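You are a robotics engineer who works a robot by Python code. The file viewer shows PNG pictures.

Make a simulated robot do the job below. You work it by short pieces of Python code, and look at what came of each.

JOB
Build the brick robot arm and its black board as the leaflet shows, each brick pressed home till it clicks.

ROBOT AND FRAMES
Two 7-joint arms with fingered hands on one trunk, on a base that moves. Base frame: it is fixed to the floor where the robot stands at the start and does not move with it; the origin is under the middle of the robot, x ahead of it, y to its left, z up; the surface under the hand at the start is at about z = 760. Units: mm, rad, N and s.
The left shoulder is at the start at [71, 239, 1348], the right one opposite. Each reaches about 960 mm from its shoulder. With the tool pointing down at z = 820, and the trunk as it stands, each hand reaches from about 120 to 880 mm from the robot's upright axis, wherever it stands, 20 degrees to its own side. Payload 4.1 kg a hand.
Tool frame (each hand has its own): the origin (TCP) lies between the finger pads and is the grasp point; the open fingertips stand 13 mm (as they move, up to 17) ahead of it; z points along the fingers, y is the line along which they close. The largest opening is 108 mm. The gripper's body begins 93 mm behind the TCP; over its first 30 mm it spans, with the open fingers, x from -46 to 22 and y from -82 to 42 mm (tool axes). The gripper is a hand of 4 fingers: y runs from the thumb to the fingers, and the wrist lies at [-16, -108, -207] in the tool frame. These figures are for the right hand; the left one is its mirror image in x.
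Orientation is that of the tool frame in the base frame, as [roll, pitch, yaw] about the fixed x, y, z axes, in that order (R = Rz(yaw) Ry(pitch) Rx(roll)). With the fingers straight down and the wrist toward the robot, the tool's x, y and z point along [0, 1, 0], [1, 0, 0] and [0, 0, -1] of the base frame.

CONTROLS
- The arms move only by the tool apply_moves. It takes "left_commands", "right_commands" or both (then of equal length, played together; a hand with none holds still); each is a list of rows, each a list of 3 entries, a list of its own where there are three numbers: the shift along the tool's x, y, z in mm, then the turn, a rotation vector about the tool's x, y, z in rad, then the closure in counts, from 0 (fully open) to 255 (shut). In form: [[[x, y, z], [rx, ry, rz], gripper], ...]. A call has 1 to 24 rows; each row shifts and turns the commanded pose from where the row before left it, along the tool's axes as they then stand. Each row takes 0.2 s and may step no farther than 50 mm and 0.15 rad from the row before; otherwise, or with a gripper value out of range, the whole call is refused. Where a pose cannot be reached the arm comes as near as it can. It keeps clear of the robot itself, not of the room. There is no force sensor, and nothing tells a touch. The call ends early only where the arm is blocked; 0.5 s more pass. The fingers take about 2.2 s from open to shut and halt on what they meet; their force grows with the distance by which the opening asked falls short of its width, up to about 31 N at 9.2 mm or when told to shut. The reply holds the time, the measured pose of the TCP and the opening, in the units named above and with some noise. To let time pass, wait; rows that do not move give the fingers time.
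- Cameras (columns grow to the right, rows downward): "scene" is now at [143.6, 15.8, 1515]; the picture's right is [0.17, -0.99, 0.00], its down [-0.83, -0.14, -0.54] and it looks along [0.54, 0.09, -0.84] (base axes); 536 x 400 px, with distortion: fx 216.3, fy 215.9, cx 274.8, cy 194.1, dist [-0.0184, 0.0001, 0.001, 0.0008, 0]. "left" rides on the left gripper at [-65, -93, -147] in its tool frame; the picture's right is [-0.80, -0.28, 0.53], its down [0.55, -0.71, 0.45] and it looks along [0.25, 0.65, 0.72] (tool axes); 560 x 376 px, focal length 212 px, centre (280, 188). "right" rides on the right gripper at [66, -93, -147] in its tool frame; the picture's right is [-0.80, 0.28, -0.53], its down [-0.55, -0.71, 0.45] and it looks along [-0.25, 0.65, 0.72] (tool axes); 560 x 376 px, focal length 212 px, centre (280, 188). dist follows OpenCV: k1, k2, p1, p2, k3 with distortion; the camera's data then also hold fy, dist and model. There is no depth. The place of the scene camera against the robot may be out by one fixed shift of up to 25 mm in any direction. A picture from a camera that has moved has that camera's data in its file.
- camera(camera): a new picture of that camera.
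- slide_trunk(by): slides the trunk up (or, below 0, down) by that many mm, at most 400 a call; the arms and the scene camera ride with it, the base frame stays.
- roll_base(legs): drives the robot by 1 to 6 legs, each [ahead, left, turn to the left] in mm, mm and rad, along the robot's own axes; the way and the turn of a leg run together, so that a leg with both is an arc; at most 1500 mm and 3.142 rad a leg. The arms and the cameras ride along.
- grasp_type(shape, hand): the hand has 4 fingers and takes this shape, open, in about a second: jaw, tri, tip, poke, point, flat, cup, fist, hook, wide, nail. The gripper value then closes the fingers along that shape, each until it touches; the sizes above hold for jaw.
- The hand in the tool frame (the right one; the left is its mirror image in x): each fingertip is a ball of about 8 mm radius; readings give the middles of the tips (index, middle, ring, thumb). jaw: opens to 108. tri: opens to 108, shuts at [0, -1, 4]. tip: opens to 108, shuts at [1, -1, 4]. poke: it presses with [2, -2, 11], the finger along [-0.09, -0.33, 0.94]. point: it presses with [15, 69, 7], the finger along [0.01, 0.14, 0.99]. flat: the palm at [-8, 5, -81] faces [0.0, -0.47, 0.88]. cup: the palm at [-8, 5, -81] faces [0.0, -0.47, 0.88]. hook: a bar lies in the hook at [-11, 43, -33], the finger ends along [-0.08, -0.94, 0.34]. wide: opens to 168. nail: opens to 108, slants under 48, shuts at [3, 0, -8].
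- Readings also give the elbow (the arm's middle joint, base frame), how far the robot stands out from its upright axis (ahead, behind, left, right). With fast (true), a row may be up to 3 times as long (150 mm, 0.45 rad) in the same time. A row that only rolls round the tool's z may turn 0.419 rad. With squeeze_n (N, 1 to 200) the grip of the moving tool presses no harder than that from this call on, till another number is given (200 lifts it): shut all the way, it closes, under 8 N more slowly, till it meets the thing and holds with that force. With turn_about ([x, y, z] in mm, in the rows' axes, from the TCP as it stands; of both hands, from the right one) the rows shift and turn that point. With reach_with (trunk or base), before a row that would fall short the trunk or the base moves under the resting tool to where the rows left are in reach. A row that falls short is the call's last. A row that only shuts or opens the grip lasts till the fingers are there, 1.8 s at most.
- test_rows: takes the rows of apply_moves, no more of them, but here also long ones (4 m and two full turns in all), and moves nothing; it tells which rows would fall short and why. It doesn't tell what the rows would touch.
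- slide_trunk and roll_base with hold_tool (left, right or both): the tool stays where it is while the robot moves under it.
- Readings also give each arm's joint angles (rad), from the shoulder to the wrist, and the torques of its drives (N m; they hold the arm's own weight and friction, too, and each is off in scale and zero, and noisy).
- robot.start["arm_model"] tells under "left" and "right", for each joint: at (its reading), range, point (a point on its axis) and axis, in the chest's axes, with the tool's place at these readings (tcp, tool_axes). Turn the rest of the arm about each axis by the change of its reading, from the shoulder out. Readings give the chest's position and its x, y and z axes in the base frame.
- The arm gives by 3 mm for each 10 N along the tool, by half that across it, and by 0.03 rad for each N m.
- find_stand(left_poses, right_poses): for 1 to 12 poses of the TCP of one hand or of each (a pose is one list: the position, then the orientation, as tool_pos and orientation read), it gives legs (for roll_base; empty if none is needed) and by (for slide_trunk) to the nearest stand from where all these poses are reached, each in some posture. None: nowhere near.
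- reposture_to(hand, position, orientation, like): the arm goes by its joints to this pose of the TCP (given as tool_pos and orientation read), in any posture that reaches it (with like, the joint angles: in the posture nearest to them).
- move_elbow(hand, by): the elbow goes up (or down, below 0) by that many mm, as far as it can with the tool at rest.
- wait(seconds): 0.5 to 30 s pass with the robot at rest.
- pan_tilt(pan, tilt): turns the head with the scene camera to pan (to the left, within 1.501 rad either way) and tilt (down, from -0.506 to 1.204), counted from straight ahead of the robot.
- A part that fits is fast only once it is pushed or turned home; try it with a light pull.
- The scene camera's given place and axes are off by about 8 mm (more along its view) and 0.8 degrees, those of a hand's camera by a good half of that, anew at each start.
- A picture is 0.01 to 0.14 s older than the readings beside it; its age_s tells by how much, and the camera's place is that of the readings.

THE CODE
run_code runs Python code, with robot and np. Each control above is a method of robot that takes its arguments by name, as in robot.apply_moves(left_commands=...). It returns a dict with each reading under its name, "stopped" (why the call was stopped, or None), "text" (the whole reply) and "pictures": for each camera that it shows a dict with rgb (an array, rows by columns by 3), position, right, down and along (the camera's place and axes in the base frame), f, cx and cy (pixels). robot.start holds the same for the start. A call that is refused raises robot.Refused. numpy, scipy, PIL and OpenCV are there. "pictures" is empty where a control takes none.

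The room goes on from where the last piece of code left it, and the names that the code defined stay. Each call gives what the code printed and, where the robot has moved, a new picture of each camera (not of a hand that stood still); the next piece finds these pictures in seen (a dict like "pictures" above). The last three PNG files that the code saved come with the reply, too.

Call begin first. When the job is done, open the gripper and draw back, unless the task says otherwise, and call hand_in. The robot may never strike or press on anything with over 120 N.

Request:
begin()

```text
The code runs in /workdir/runs/start0.
time_s: 0.0
left_tool_pos: [536.9, 407.6, 983.4]
left_orientation: [-3.139, -0.001, 1.569]
left_finger_gap: 107.6
left_shape: jaw
left_fingertips: [[-9.3, 60.6, 4.1], [10.3, 61.5, 4.2], [27.6, 61.9, 0.2], [7.8, -60.8, 2.5]]
left_joint angles: [0.056, 0.625, -0.017, 2.155, 0.489, -1.471, 0.358]
left_joint torques: [9.95, 11.32, 6.1, 7.33, -1.1, 0.79, 0.04]
left_elbow: [122.5, 459.0, 1039.4]
right_tool_pos: [661.7, -126.5, 1082.0]
right_orientation: [-3.139, -0.001, 1.571]
right_finger_gap: 107.7
right_shape: jaw
right_fingertips: [[8.7, 60.6, 3.3], [-10.3, 62.4, 3.3], [-27.4, 61.7, -0.5], [-6.7, -60.5, 2.5]]
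right_joint angles: [1.025, 0.82, -1.105, 2.016, 0.644, -1.468, 1.351]
right_joint torques: [23.37, 6.01, 11.71, 2.47, -1.85, 0.03, 0.33]
right_elbow: [395.0, -443.3, 1245.0]
trunk travel left (down, up): [-855.0, 85.0]
robot x, y, heading: [1.2, -1.7, -0.004]
stands out: [744.0, 289.0, 542.0, 513.0]
chest position: [5.1, 0.4, 1346.8]
chest axes: [[1.0, 0.0, -0.0035], [0.0, 1.0, -0.0006], [0.0035, 0.0006, 1.0]]
head pan, tilt: [0.168, 0.993]
at 0 s; pictures: scene, right, left
```

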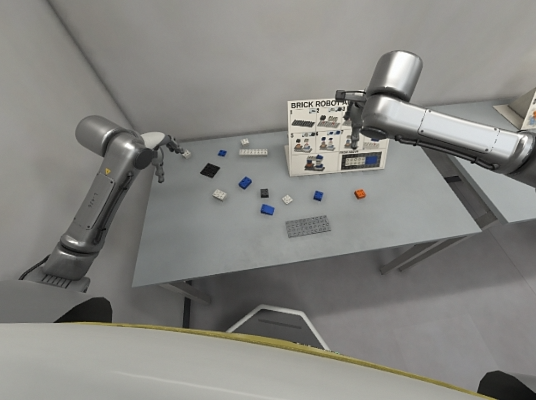

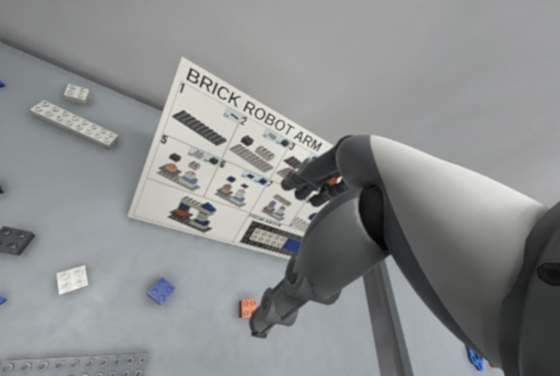

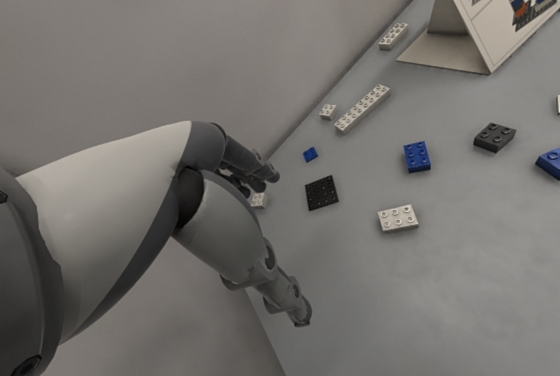

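```python
import numpy as np, cv2
from PIL import Image
print(robot.start.keys())
print(robot.start['arm_model'])
for k,v in robot.start['pictures'].items():
    print(k,{a:b for a,b in v.items() if a!='rgb'})
def up(img,box,s,name):
    x0,y0,x1,y1=box
    c=img[y0:y1,x0:x1]
    Image.fromarray(cv2.resize(c,None,fx=s,fy=s,interpolation=cv2.INTER_CUBIC)).save(name)
up(robot.start['pictures']['scene']['rgb'],(160,80,420,260),5,'a.png')
up(robot.start['pictures']['right']['rgb'],(110,40,370,280),4,'b.png')
import os; print(os.getcwd(), os.listdir('.'))
```

```text
dict_keys(['stopped', 'text', 'time_s', 'left_tool_pos', 'left_orientation', 'left_finger_gap', 'left_shape', 'left_fingertips', 'left_joint angles', 'left_joint torques', 'left_elbow', 'right_tool_pos', 'right_orientation', 'right_finger_gap', 'right_shape', 'right_fingertips', 'right_joint angles', 'right_joint torques', 'right_elbow', 'trunk travel left (down, up)', 'robot x, y, heading', 'stands out', 'chest position', 'chest axes', 'head pan, tilt', 'pictures', 'arm_model'])
{'left': {'at': [0.05637, 0.62413, -0.0171, 2.15566, 0.48834, -1.47184, 0.35727], 'range': [[-1.15192, 2.96706], [-0.40143, 2.56563], [-2.56563, 2.56563], [0.03491, 2.51327], [-2.86234, 2.86234], [-2.00713, 2.00713], [-3.00197, 3.00197]], 'point': [[65.2, 164.8, 0.6], [66.4, 238.4, 0.7], [72.9, 305.5, -92.3], [119.5, 461.2, -307.7], [223.0, 439.3, -276.8], [421.0, 422.2, -153.7], [454.4, 422.2, -197.5]], 'axis': [[0.0011, -0.9552, -0.2961], [0.9982, -0.0167, 0.0574], [-0.0564, -0.5844, 0.8095], [0.003, -0.8109, -0.5852], [-0.8013, 0.3481, -0.4866], [-0.278, -0.9368, -0.2124], [-0.6063, -0.0003, 0.7952]], 'slides': [False, False, False, False, False, False, False], 'tcp': [530.4, 406.1, -360.1], 'tool_axes': [[0.0, 1.0, 0.0004], [1.0, 0.0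, 0.0056], [0.0056, 0.0004, -1.0]]}, 'right': {'at': [1.02433, 0.82013, -1.1041, 2.01551, 0.6435, -1.46695, 1.35158], 'range': [[-1.15192, 2.96706], [-0.40143, 2.56563], [-2.56563, 2.56563], [0.03491, 2.51327], [-2.86234, 2.86234], [-2.00713, 2.00713], [-3.00197, 3.00197]], 'point': [[65.2, -166.5, 0.4], [83.8, -237.0, 10.4], [169.0, -306.8, -21.9], [387.3, -445.0, -99.9], [441.6, -349.1, -103.8], [544.8, -145.3, -54.1], [578.1, -145.3, -97.8]], 'axis': [[-0.001, -0.9555, 0.2949], [-0.5167, -0.252, -0.8182], [0.7424, -0.6079, -0.2816], [0.2696, -0.1138, 0.9562], [0.2344, 0.9709, 0.0494], [0.7761, -0.2175, 0.5919], [0.6066, 0.0008, -0.795]], 'slides': [False, False, False, False, False, False, False], 'tcp': [654.2, -128.9, -260.4], 'tool_axes': [[-0.0005, 1.0, 0.0006], [1.0, 0.0005, 0.006], [0.006, 0.0006, -1.0]]}}
scene {'position': array([ 143.6,   15.8, 1515. ]), 'right': array([ 0.1666, -0.986 ,  0.    ]), 'down': array([-0.8279, -0.1399, -0.5432]), 'along': array([ 0.5356,  0.0905, -0.8396]), 'f': 216.3, 'cx': 274.8, 'cy': 194.1, 'fy': 215.9, 'dist': array([-0.0184,  0.0001,  0.001 ,  0.0008,  0.    ]), 'model': 'radial', 'age_s': 0.122}
right {'position': array([ 569.7,  -62.5, 1231.2]), 'right': array([ 0.2838, -0.7974,  0.5324]), 'down': array([-0.7051, -0.5499, -0.4478]), 'along': array([ 0.6499, -0.2483, -0.7183]), 'f': 212.3, 'cx': 280.0, 'cy': 188.0, 'age_s': 0.1}
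left {'position': array([ 444.3,  341.4, 1130.1]), 'right': array([-0.2826, -0.7979, -0.5324]), 'down': array([-0.7056,  0.5488, -0.4482]), 'along': array([ 0.6499,  0.249 , -0.7181]), 'f': 212.3, 'cx': 280.0, 'cy': 188.0, 'age_s': 0.124}
/workdir/runs/start0 ['now.json', '.link', '.new', 'a.png', '.mark', '.shown', 'printed.txt', 'pics', 'b.png']
at 0 s; pictures: a.png, b.png
```

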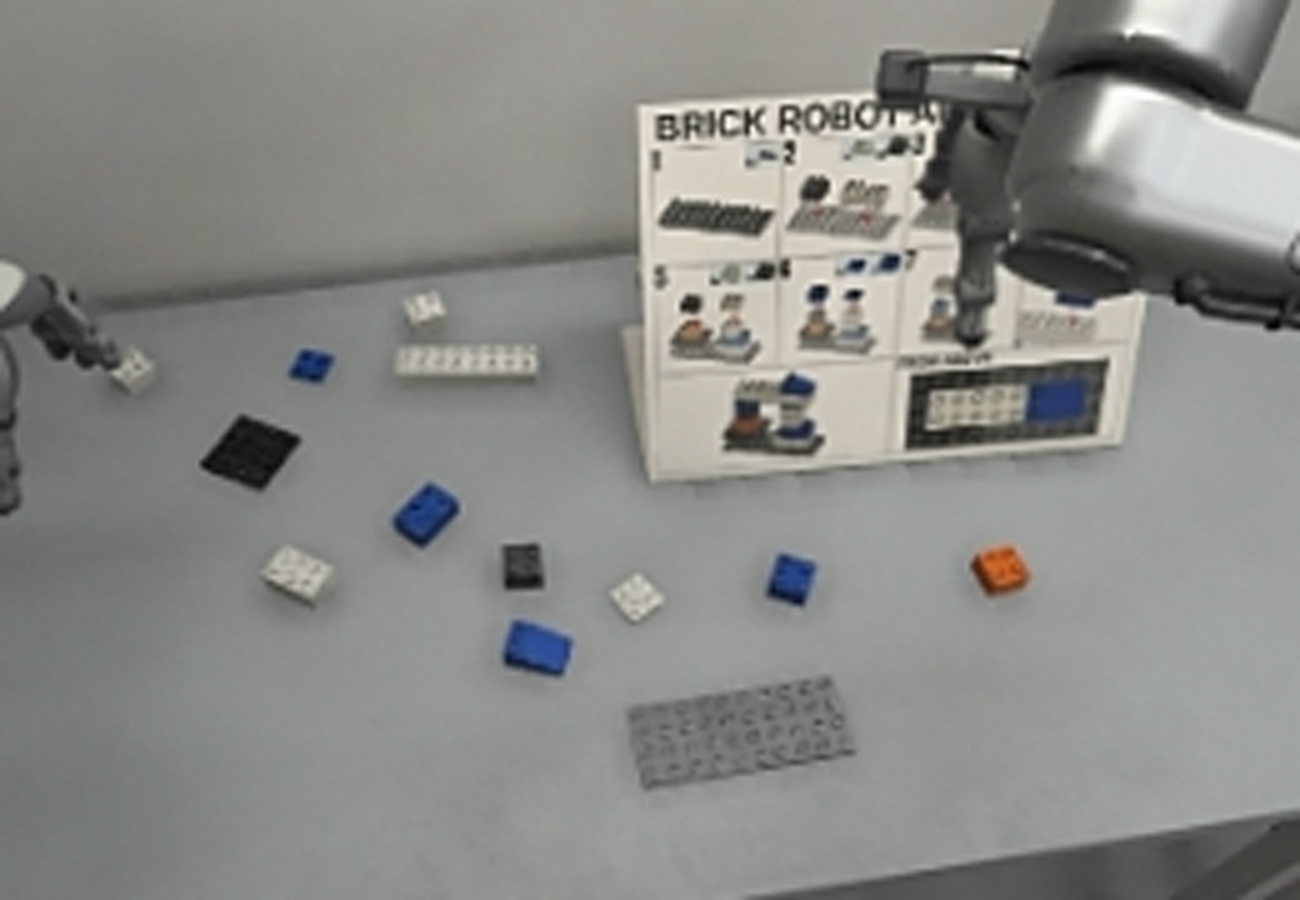

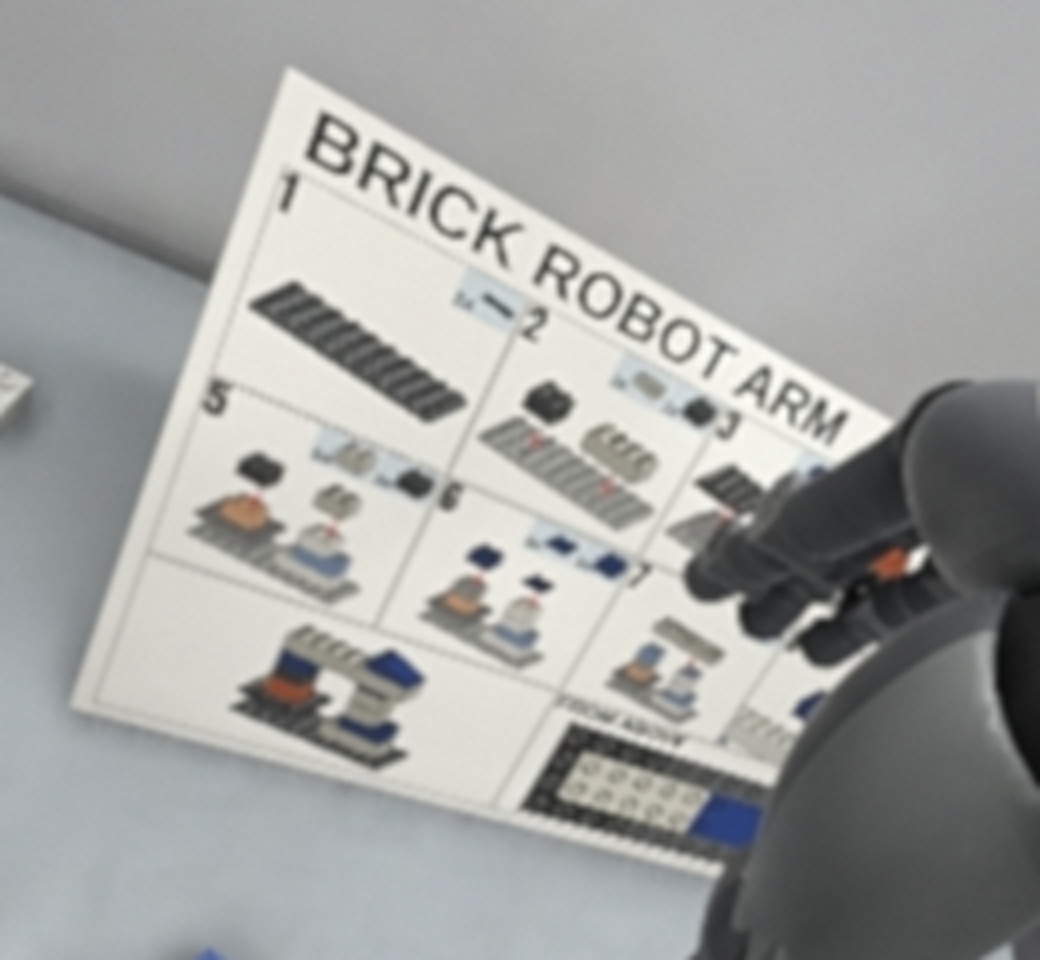

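```python
lib = r'''
import numpy as np, cv2, time
from PIL import Image
from scipy.spatial.transform import Rotation as Rot
np.set_printoptions(precision=2,suppress=True,linewidth=160)
def up(img,box,s,name):
    x0,y0,x1,y1=[int(v) for v in box]
    x0=max(x0,0);y0=max(y0,0)
    c=img[y0:y1,x0:x1]
    Image.fromarray(cv2.resize(c,None,fx=s,fy=s,interpolation=cv2.INTER_CUBIC)).save(name)
def Kd(p):
    K=np.array([[p['f'],0,p['cx']],[0,p.get('fy',p['f']),p['cy']],[0,0,1.]])
    d=np.array(p.get('dist',np.zeros(5)),float)
    return K,d
def Rc(p):
    R=np.array([p['right'],p['down'],p['along']],float).T
    u,s,vt=np.linalg.svd(R); return u@vt
def ray(p,uv):
    K,d=Kd(p)
    n=cv2.undistortPoints(np.array(uv,float).reshape(-1,1,2),K,d).reshape(-1,2)
    r=np.c_[n,np.ones(len(n))]@Rc(p).T
    return r/np.linalg.norm(r,axis=1,keepdims=True)
def bp(p,uv,z=760):
    r=ray(p,uv); o=np.array(p['position'],float)
    t=(z-o[2])/r[:,2]
    return (o+r*t[:,None]).squeeze()
def proj(p,X):
    X=np.array(X,float).reshape(-1,3)
    c=(X-p['position'])@Rc(p)
    K,d=Kd(p)
    if np.any(d):
        return cv2.projectPoints(c,np.zeros(3),np.zeros(3),K,d)[0].reshape(-1,2)
    return np.c_[c[:,0]/c[:,2]*K[0,0]+K[0,2],c[:,1]/c[:,2]*K[1,1]+K[1,2]]
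def tri(obs):
    A=np.zeros((3,3));b=np.zeros(3)
    for p,uv in obs:
        r=ray(p,uv)[0];M=np.eye(3)-np.outer(r,r);A+=M;b+=M@p['position']
    X=np.linalg.solve(A,b)
    return X,[np.round(proj(p,X)[0]-uv,1) for p,uv in obs]
def Rof(o): return Rot.from_euler('xyz',o).as_matrix()
def eul(R): return Rot.from_matrix(R).as_euler('xyz')
'''
open('lib.py','w').write(lib); exec(lib)
S=robot.start['pictures']
sc=S['scene']
def z5(x,y): return (160+x/5-0.4,80+y/5-0.4)
for n,uv in dict(pl1=(628,706),pl2=(832,675),pl3=(857,753),pl4=(643,788),lf1=(652,482),lf2=(1121,446),orange=(1000,570),blue22=(792,580),w22=(637,598),blk=(523,566),slope=(538,648),b23=(427,514),w23=(298,574),blkpl=(250,452),bluepl=(311,366),w28=(467,362),w22b=(424,308),w22c=(130,370)).items():
    print(n,bp(sc,z5(*uv),765))
print(tri([(sc,z5(639,105)),(S['right'],(110+289/4,40+67/4))]))
print(tri([(sc,z5(652,482)),(S['right'],(110+72/4,40+710/4)),(S['left'],(490,73))]))
for uv in [(133,286),(481,232),(167,145),(420,150)]: print(bp(sc,uv))
```

```text
pl1 [508.55  37.14 765.  ]
pl2 [ 561.4  -115.72  765.  ]
pl3 [ 498.61 -136.77  765.  ]
pl4 [444.72  16.99 765.  ]
lf1 [726.13  46.9  765.  ]
lf2 [ 837.54 -363.16  765.  ]
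orange [ 683.19 -249.44  765.  ]
blue22 [644.42 -79.75 765.  ]
w22 [605.9   43.59 765.  ]
blk [621.06 141.05 765.  ]
slope [546.84 114.39 765.  ]
b23 [659.75 232.48 765.  ]
w23 [582.35 323.03 765.  ]
blkpl [700.23 405.12 765.  ]
bluepl [810.1  382.59 765.  ]
w28 [839.38 238.07 765.  ]
w22b [903.47 295.98 765.  ]
w22c [777.25 550.67 765.  ]
(array([ 896.28,   93.36, 1005.11]), [array([0., 2.]), array([ 1.7, -4.4])])
(array([712.46,  41.37, 773.54]), [array([1. , 1.4]), array([-1.4, -4.2]), array([ 1. , -0.9])])
[192.12 497.61 760.  ]
[ 587.26 -701.02  760.  ]
[821.23 667.92 760.  ]
[ 993.96 -552.77  760.  ]
at 0 s; pictures: none, as the robot has not moved
```

```python
lib2 = r'''
ST={'r':robot.start}
GRIP={'left':0,'right':0}
def upd(r):
    if 'left_tool_pos' in r: ST['r']=r
    if r.get('stopped'): print('STOPPED:',r['stopped'])
    return r
def pose(h):
    r=ST['r']; return np.array(r[h+'_tool_pos'],float),Rof(r[h+'_orientation'])
def rows_to(p0,R0,p1,R1,g,step=40,ang=0.12,n=None):
    w=Rot.from_matrix(R0.T@R1).as_rotvec()
    if n is None: n=max(1,int(np.ceil(np.linalg.norm(p1-p0)/step)),int(np.ceil(np.linalg.norm(w)/ang)))
    rows=[];R=R0.copy()
    for i in range(n):
        d=R.T@((p1-p0)/n)
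        rows.append([[float(x) for x in d],[float(x) for x in w/n],int(g)])
        R=R@Rot.from_rotvec(w/n).as_matrix()
    return rows
def play(h,rows,**kw):
    r=None
    for i in range(0,len(rows),24):
        r=upd(robot.apply_moves(**{h+'_commands':rows[i:i+24]},**kw))
        if r.get('stopped'): break
    GRIP[h]=rows[-1][2]
    return r
def goto(h,p=None,R=None,g=None,step=40,ang=0.12,verbose=True,**kw):
    p0,R0=pose(h)
    p=p0 if p is None else np.array(p,float); R=R0 if R is None else R
    g=GRIP[h] if g is None else g
    r=play(h,rows_to(p0,R0,p,R,g,step,ang),**kw)
    p1,R1=pose(h)
    if verbose: print(h,'at',p1,'err',p1-p,'rot',Rot.from_matrix(R1@R.T).as_rotvec().round(3)*1000,'gap',r[h+'_finger_gap'])
    return r
def Rz(a): return Rot.from_euler('z',a,degrees=True).as_matrix()
def Ry(a): return Rot.from_euler('y',a,degrees=True).as_matrix()
def Rx(a): return Rot.from_euler('x',a,degrees=True).as_matrix()
RD=np.array([[0,1,0],[1,0,0],[0,0,-1.]]).T
def down(yaw): return Rz(yaw)@RD
def cam(c):
    r=robot.camera(camera=c); upd(r); return r['pictures'][c]
'''
open('lib2.py','w').write(lib2); exec(lib2)
r=goto('right',[690,-270,1010],down(0))
print(r['text'])
r=robot.camera(camera='right'); print(r.keys()); print(r['text'])
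```

```text
right at [ 689.3 -270.4 1011.9] err [-0.7 -0.4  1.9] rot [1. 3. 0.] gap 107.7
time_s: 2.1
left_tool_pos: [537.7, 406.9, 982.7]
left_orientation: [-3.139, -0.001, 1.569]
left_finger_gap: 107.6
left_shape: jaw
left_fingertips: [[-9.3, 60.6, 4.1], [10.3, 61.5, 4.2], [27.6, 61.9, 0.2], [7.8, -60.8, 2.5]]
left_joint angles: [0.059, 0.625, -0.017, 2.155, 0.49, -1.475, 0.358]
left_joint torques: [9.83, 10.64, 6.51, 7.05, -1.05, 0.75, 0.03]
left_elbow: [124.3, 463.6, 1041.1]
right_tool_pos: [689.3, -270.4, 1011.9]
right_orientation: [-3.139, -0.001, 1.571]
right_finger_gap: 107.7
right_shape: jaw
right_fingertips: [[8.7, 60.6, 3.3], [-10.3, 62.4, 3.3], [-27.4, 61.7, -0.5], [-6.7, -60.5, 2.5]]
right_joint angles: [0.841, 1.021, -1.072, 1.873, 0.632, -1.121, 1.159]
right_joint torques: [21.18, 9.68, 11.8, 2.63, -1.7, 0.12, 0.33]
right_elbow: [321.2, -514.8, 1237.5]
right joints allow a turn about the tool's z of: [2.094, -3.665]
trunk travel left (down, up): [-855.0, 85.0]
robot x, y, heading: [1.2, -1.7, -0.004]
stands out: [771.0, 289.0, 542.0, 589.0]
chest position: [4.5, 0.0, 1347.5]
chest axes: [[1.0, -0.0001, -0.0034], [0.0001, 1.0, -0.0001], [0.0034, 0.0001, 1.0]]
head pan, tilt: [0.168, 0.993]
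dict_keys(['stopped', 'text', 'taken', 'pictures'])
taken
at 2 s; pictures: scene, right
```

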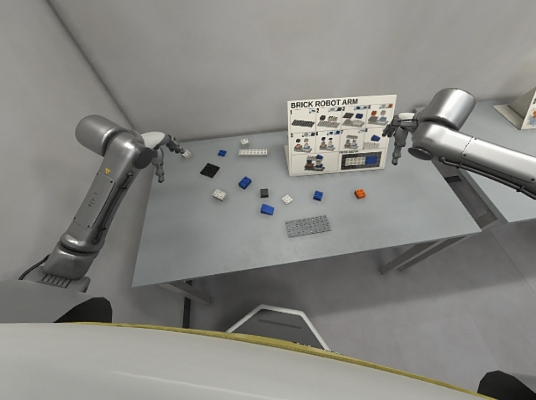

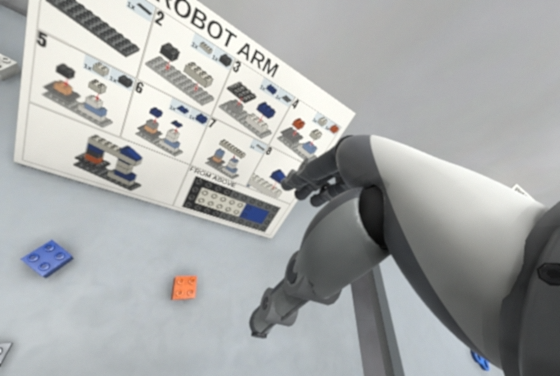

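```python
pr=seen['right']; ps=seen['scene']
up(ps['rgb'],(275,85,405,185),8,'a.png')
up(pr['rgb'],(0,0,370,250),3.5,'b.png')
print(tri([(S['right'],(128,217.3)),(pr,(14,161))]))
print(tri([(ps,(396.5,94)),(pr,(356,115))]))
print(tri([(ps,(384,169)),(pr,(271,238))]))
print(tri([(ps,(290,176)),(pr,(14,161))]))
```

```text
(array([708.79,  35.27, 771.37]), [array([ 0.3, -0.3]), array([-0.5,  0.4])])
(array([1079.02, -364.05,  977.96]), [array([2.1, 0. ]), array([-2.9, -1.9])])
(array([ 791.03, -343.03,  813.47]), [array([0.8, 0.1]), array([-1.3, -1. ])])
(array([715.39,  42.46, 769.38]), [array([0.7, 1.4]), array([-0.5, -4.8])])
at 2 s; pictures: a.png, b.png
```

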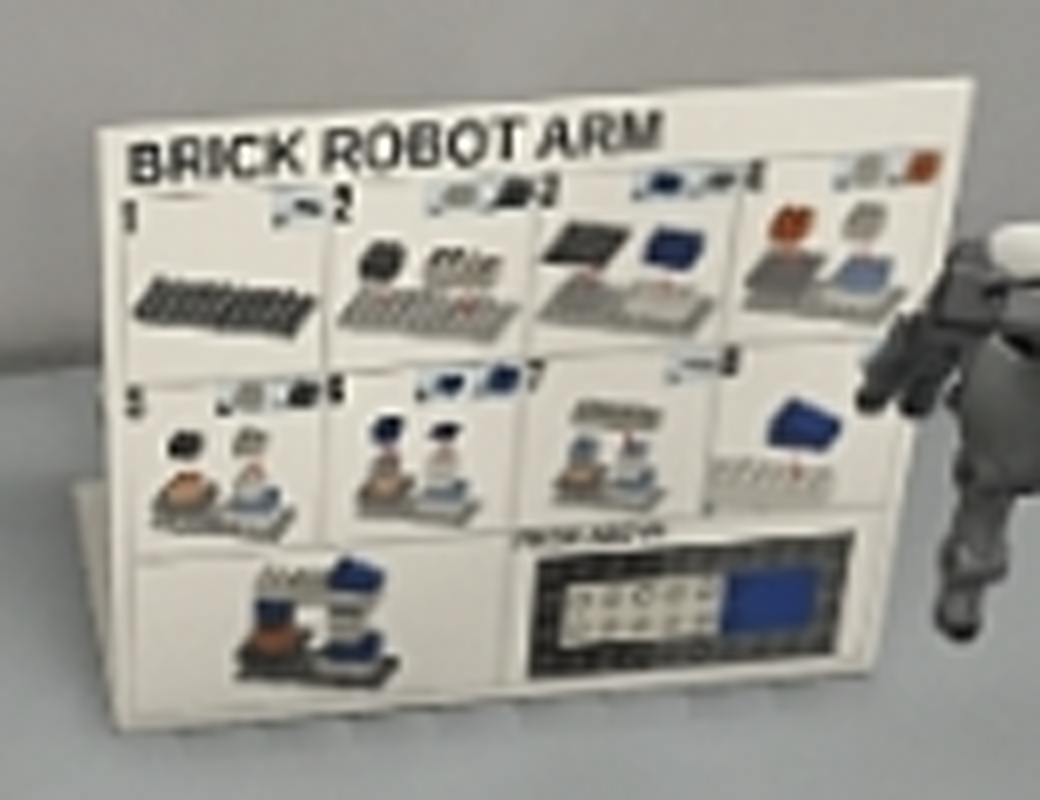

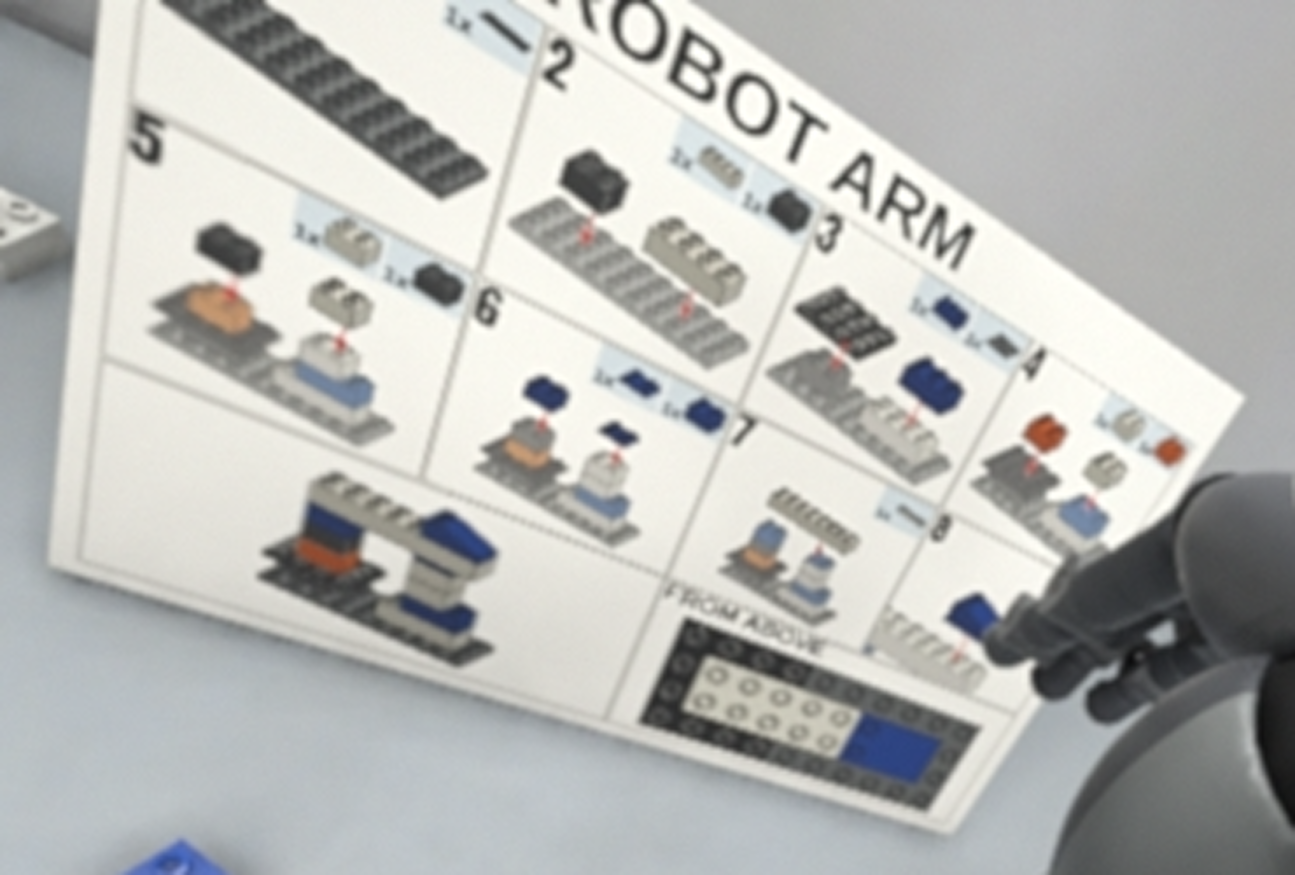

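```python
from scipy.optimize import least_squares
def leafpts(q):
    x,y,z,yaw,tilt,W,H=q
    u=np.array([np.sin(yaw),-np.cos(yaw),0]); f=np.array([np.cos(yaw),np.sin(yaw),0])
    v=f*np.sin(tilt)+np.array([0,0,np.cos(tilt)])
    o=np.array([x,y,z]); return o,u,v,W,H
obs=[(S['right'],(0,1),(181.8,56.3)),(S['right'],(0,0),(127.6,217.1)),(pr,(0,0),(13.7,161.8)),(pr,(1,0),(271,238)),(pr,(1,1),(355.6,113.4))]
obs_s=[(ps,(0,1),(286.7,100.5)),(ps,(0,0),(289.3,175.8)),(ps,(1,0),(383.5,168.8)),(ps,(1,1),(396.4,94.2))]
def res(q):
    o,u,v,W,H=leafpts(q)
    e=[proj(p,o+u*W*a+v*H*b)[0]-uv for p,(a,b),uv in obs]
    e+=[0.3*(proj(p,o+u*W*a+v*H*b)[0]-uv) for p,(a,b),uv in obs_s]
    return np.concatenate(e)
s=least_squares(res,[710,40,765,0.26,0.6,420,297]); print(s.x,s.fun)
LQ=s.x
def rect(p,box,res_=4,q=None):
    o,u,v,W,H=leafpts(LQ if q is None else q)
    a0,b0,a1,b1=box
    A,B=np.meshgrid(np.arange(a0,a1,1/res_),np.arange(b1,b0,-1/res_))
    X=o+A[...,None]*u+B[...,None]*v
    uv=proj(p,X.reshape(-1,3)).reshape(A.shape+(2,)).astype(np.float32)
    return cv2.remap(p['rgb'],uv[...,0],uv[...,1],cv2.INTER_LANCZOS4)
Image.fromarray(rect(pr,(-5,-5,430,305),3)).save('a.png')
```

```text
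[709.88  37.46 766.89   0.26   0.53 417.28 299.36] [-0.22  0.03 -0.08 -0.36  0.14 -0.07  0.23  0.36 -0.1  -0.61  1.22  1.22  0.69  0.93  0.48  1.02  0.84  1.47]
at 2 s; pictures: a.png
```

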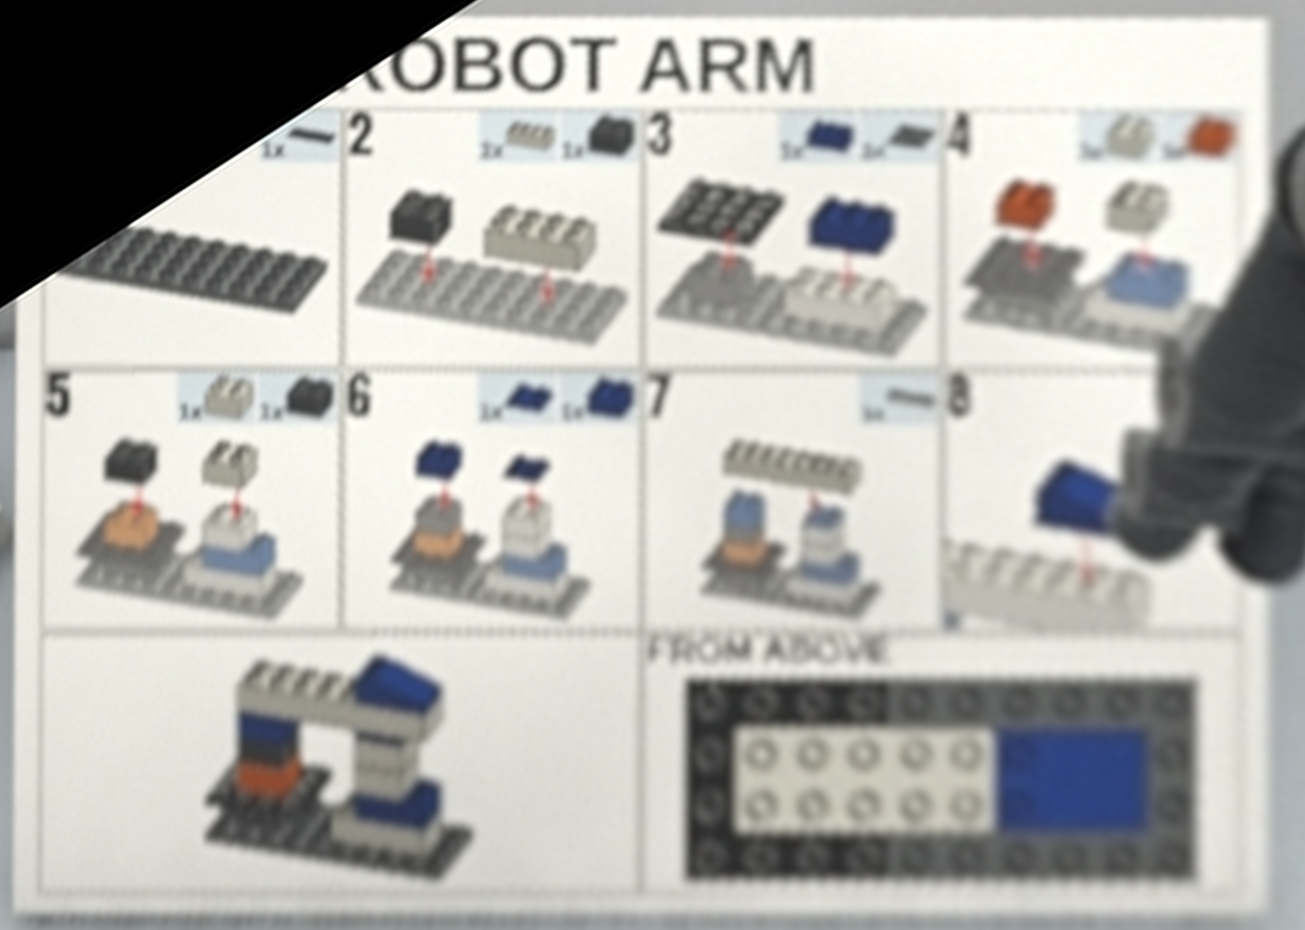

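```python
def camrel(h):
    sg=1 if h=='right' else -1
    r=robot.start; p=r['pictures'][h]; t=np.array(r[h+'_tool_pos']); R=Rof(r[h+'_orientation'])
    return R.T@(p['position']-t), R.T@Rc(p)
CR={h:camrel(h) for h in ('left','right')}
print(CR)
def vcam(h,t,R):
    c,Q=CR[h]; M=R@Q
    return dict(position=t+R@c,right=M[:,0],down=M[:,1],along=M[:,2],f=212.3,cx=280.,cy=188.)
HP=np.array([[x,y,z] for x in(-51,25) for y in(-70,78) for z in(-140,12)]+[[90,-110,-160],[90,-70,-130]])
o,u,v,W,H=leafpts(LQ); nrm=np.cross(u,v); print(nrm)
def plan(box):
    a0,b0,a1,b1=box
    P=np.array([o+a*u+b*v for a in(a0,a1) for b in (b0,b1)])
    best=None
    for yaw in (-30,-20,-10,0):
      for pit in (-10,0,10):
        R=Rz(yaw)@Ry(pit)@RD
        dmin=(HP@R.T@nrm).min()
        for a in np.arange(a0-100,a1+250,15):
          for b in np.arange(b0-150,b1+150,15):
           for ex in (0,20,40):
            t=o+a*u+b*v+nrm*(30+ex-dmin)
            if (t+HP@R.T)[:,2].min()<815: continue
            c=vcam('right',t,R)
            if ((P-c['position'])@c['along']).min()<20: continue
            uv=proj(c,P)
            if uv.min()<6 or uv[:,0].max()>275 or uv[:,1].max()>290: continue
            sc_=min(np.linalg.norm(uv[0]-uv[1])/(b1-b0),np.linalg.norm(uv[2]-uv[3])/(b1-b0),np.linalg.norm(uv[0]-uv[2])/(a1-a0),np.linalg.norm(uv[1]-uv[3])/(a1-a0))
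            if best is None or sc_>best[0]: best=(sc_,yaw,pit,t)
    return best
boxes={2:(110,185,210,245),3:(210,185,310,245),4:(310,185,410,245),5:(15,95,105,160),6:(115,95,205,160),7:(215,95,300,160),8:(305,95,400,160),9:(55,8,165,90)}
plans={k:plan(b) for k,b in boxes.items()}
for k in plans: print(k,plans[k])
```

```text
{'left': (array([ -66.22,  -92.86, -146.53]), array([[-0.8 ,  0.55,  0.25],
       [-0.28, -0.71,  0.65],
       [ 0.53,  0.45,  0.72]])), 'right': (array([  64.17,  -92.37, -148.9 ]), array([[-0.8 , -0.55, -0.25],
       [ 0.28, -0.7 ,  0.65],
       [-0.53,  0.45,  0.72]]))}
[-0.84 -0.22  0.5 ]
2 (np.float64(1.1968699091767345), -30, 10, array([ 750.89, -194.75,  940.11]))
3 (np.float64(1.1968699091767345), -30, 10, array([ 776.33, -291.46,  940.11]))
4 (np.float64(1.196869909176735), -30, 10, array([ 801.78, -388.17,  940.11]))
5 (np.float64(1.2078377184565858), -30, 0, array([ 686.91, -113.35,  859.94]))
6 (np.float64(1.2078377184565863), -30, 0, array([ 712.35, -210.06,  859.94]))
7 (np.float64(1.230300250947882), -30, 0, array([ 737.8 , -306.77,  859.94]))
8 (np.float64(1.1863633488708158), -30, 0, array([ 760.7 , -393.8 ,  859.94]))
9 (np.float64(0.9767703122903115), -30, 0, array([ 639.76, -182.63,  830.76]))
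at 2 s; pictures: none, as the robot has not moved
```

```python
LP={}
def shots(h,n=4):
    ps_=[cam(h) for i in range(n)]
    p=dict(ps_[-1]); p['rgb']=np.mean([q['rgb'].astype(float) for q in ps_],0).round().astype(np.uint8)
    for k in ('position','right','down','along'): p[k]=np.mean([q[k] for q in ps_],0)
    return p
def visit(k):
    _,yaw,pit,t=plans[k]; R=Rz(yaw)@Ry(pit)@RD
    goto('right',t,R,step=25)
    robot.wait(seconds=0.5)
    LP[k]=shots('right')
_,yaw,pit,t=plans[2]; R=Rz(yaw)@Ry(pit)@RD
print(robot.test_rows(right_commands=rows_to(*pose('right'),t+nrm*40,R,0))['text'])
goto('right',t+nrm*40,R)
for k in (2,3,4):
    visit(k)
    a0,b0,a1,b1=boxes[k]
    Image.fromarray(rect(LP[k],(a0-10,b0-12,a1+8,b1+25),9)).save(f'p{k}.png')
```

```text
every row is in reach
right fingertips at the last pose, as now bent (base frame): [[774.0, -227.0, 946.0], [765.0, -244.0, 945.0], [757.0, -260.0, 949.0], [662.0, -181.0, 968.0]]
right at [ 718.9 -204.7  959.9] err [ 1.46 -1.15 -0.32] rot [-2. -1. -2.] gap 107.7
right at [ 752.7 -195.1  941.2] err [ 1.81 -0.35  1.09] rot [-3.  2. -2.] gap 107.7
right at [ 772.8 -289.5  939. ] err [-3.53  1.96 -1.11] rot [ 1. -5.  3.] gap 107.7
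right at [ 802.  -391.1  938.6] err [ 0.22 -2.93 -1.51] rot [5. 1. 4.] gap 107.7
at 9 s; pictures: scene, right, p2.png, p3.png, p4.png
```

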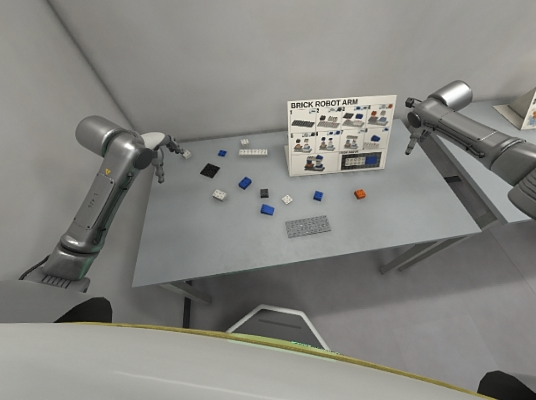

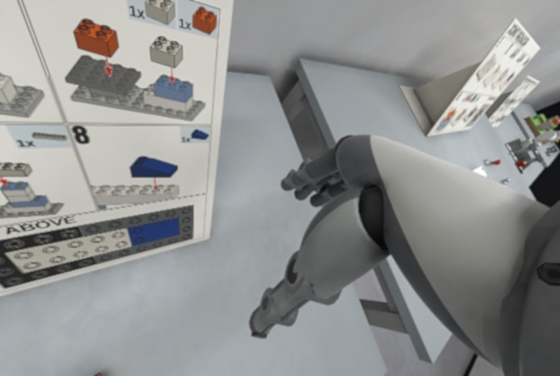

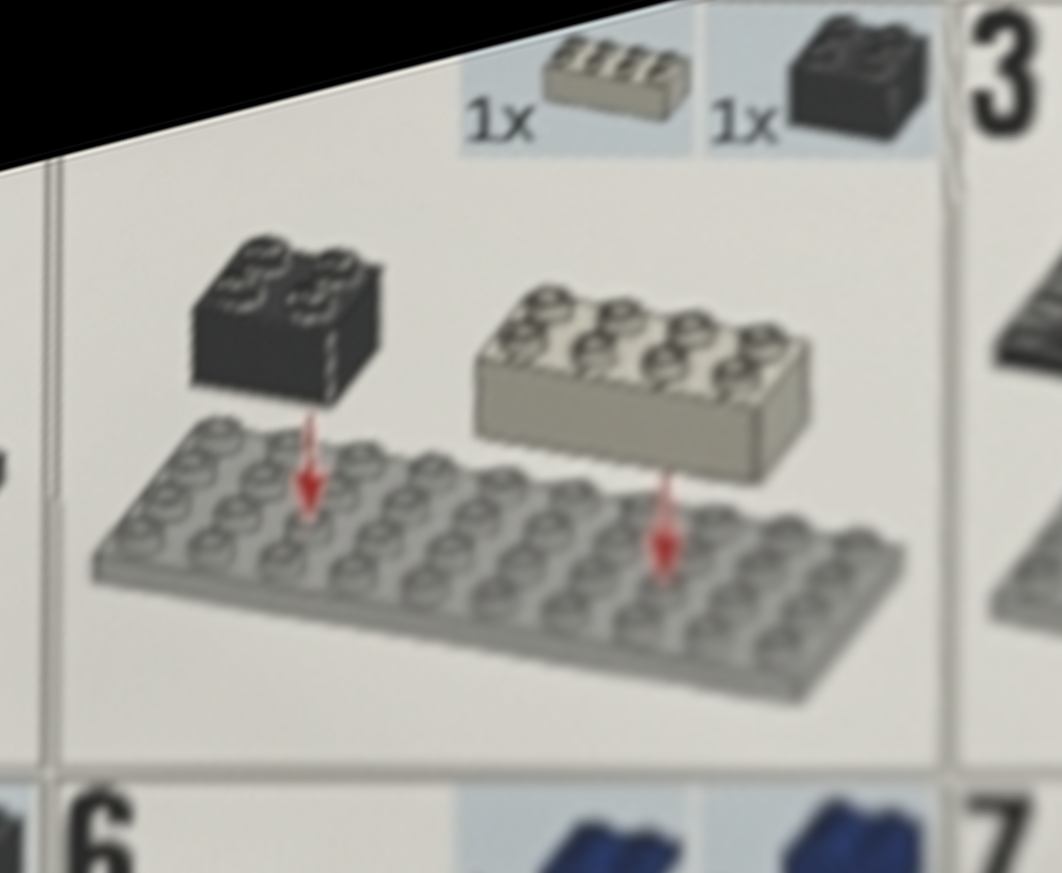

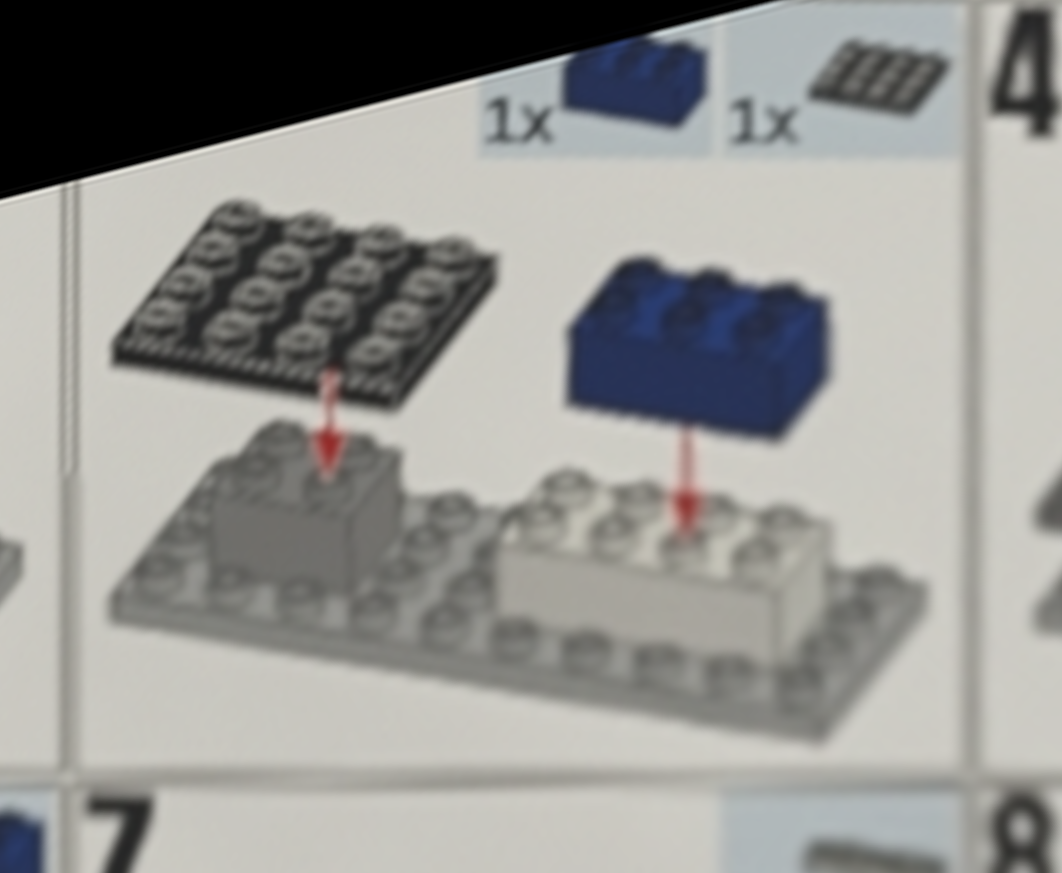

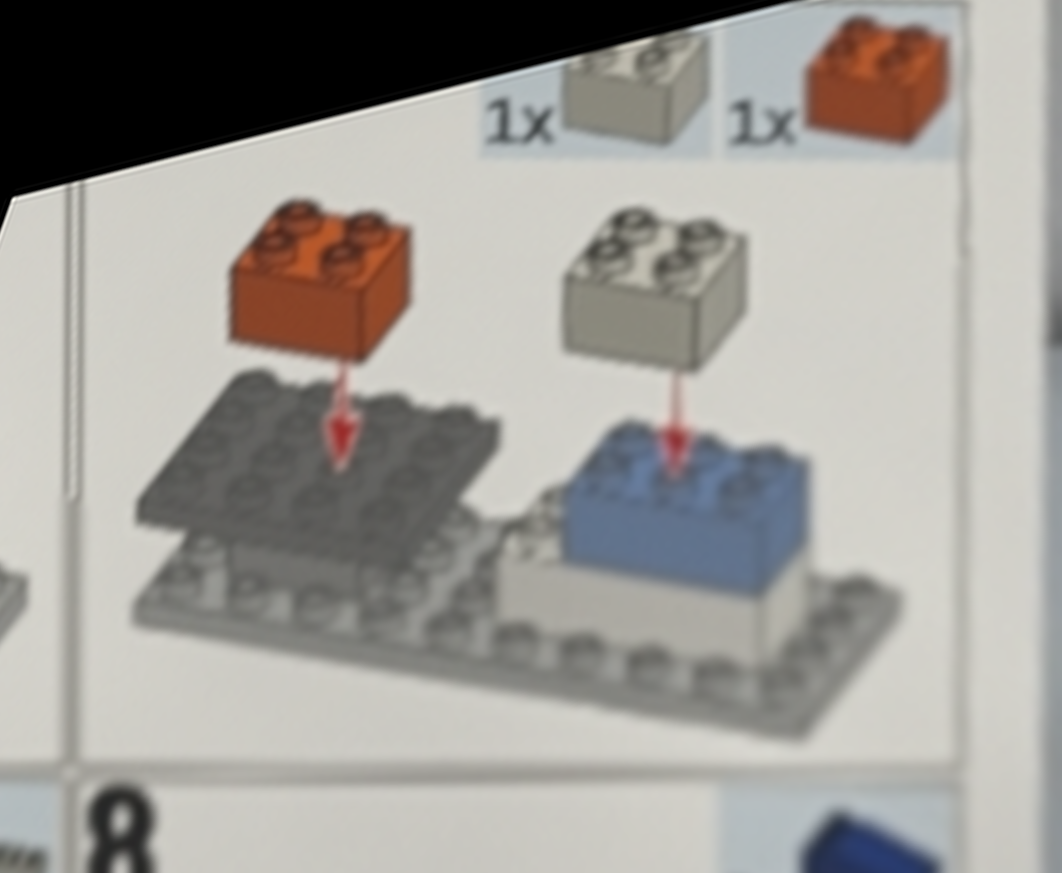

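```python
for k in (8,7,6,5):
    if k==8:
        _,yaw,pit,t=plans[8]; goto('right',t+nrm*25+[0,0,20],Rz(yaw)@Ry(pit)@RD,step=25)
    visit(k)
    a0,b0,a1,b1=boxes[k]
    Image.fromarray(rect(LP[k],(a0-10,b0-8,a1+10,b1+22),9)).save(f'p{k}.png')
```

```text
right at [ 740.2 -397.6  894.4] err [0.4 1.7 1.9] rot [ 2. -2. -6.] gap 107.7
right at [ 758.7 -393.8  858.5] err [-2.    0.   -1.44] rot [-8.  5.  7.] gap 107.7
right at [ 740.6 -305.4  860.5] err [2.8  1.37 0.56] rot [-2.  0. -0.] gap 107.7
right at [ 711.7 -212.   860. ] err [-0.65 -1.94  0.06] rot [-1.  2. -0.] gap 107.7
right at [ 689.9 -112.8  861.8] err [2.99 0.55 1.86] rot [ 1. -9. -2.] gap 107.7
at 17 s; pictures: scene, right, p7.png, p6.png, p5.png
```

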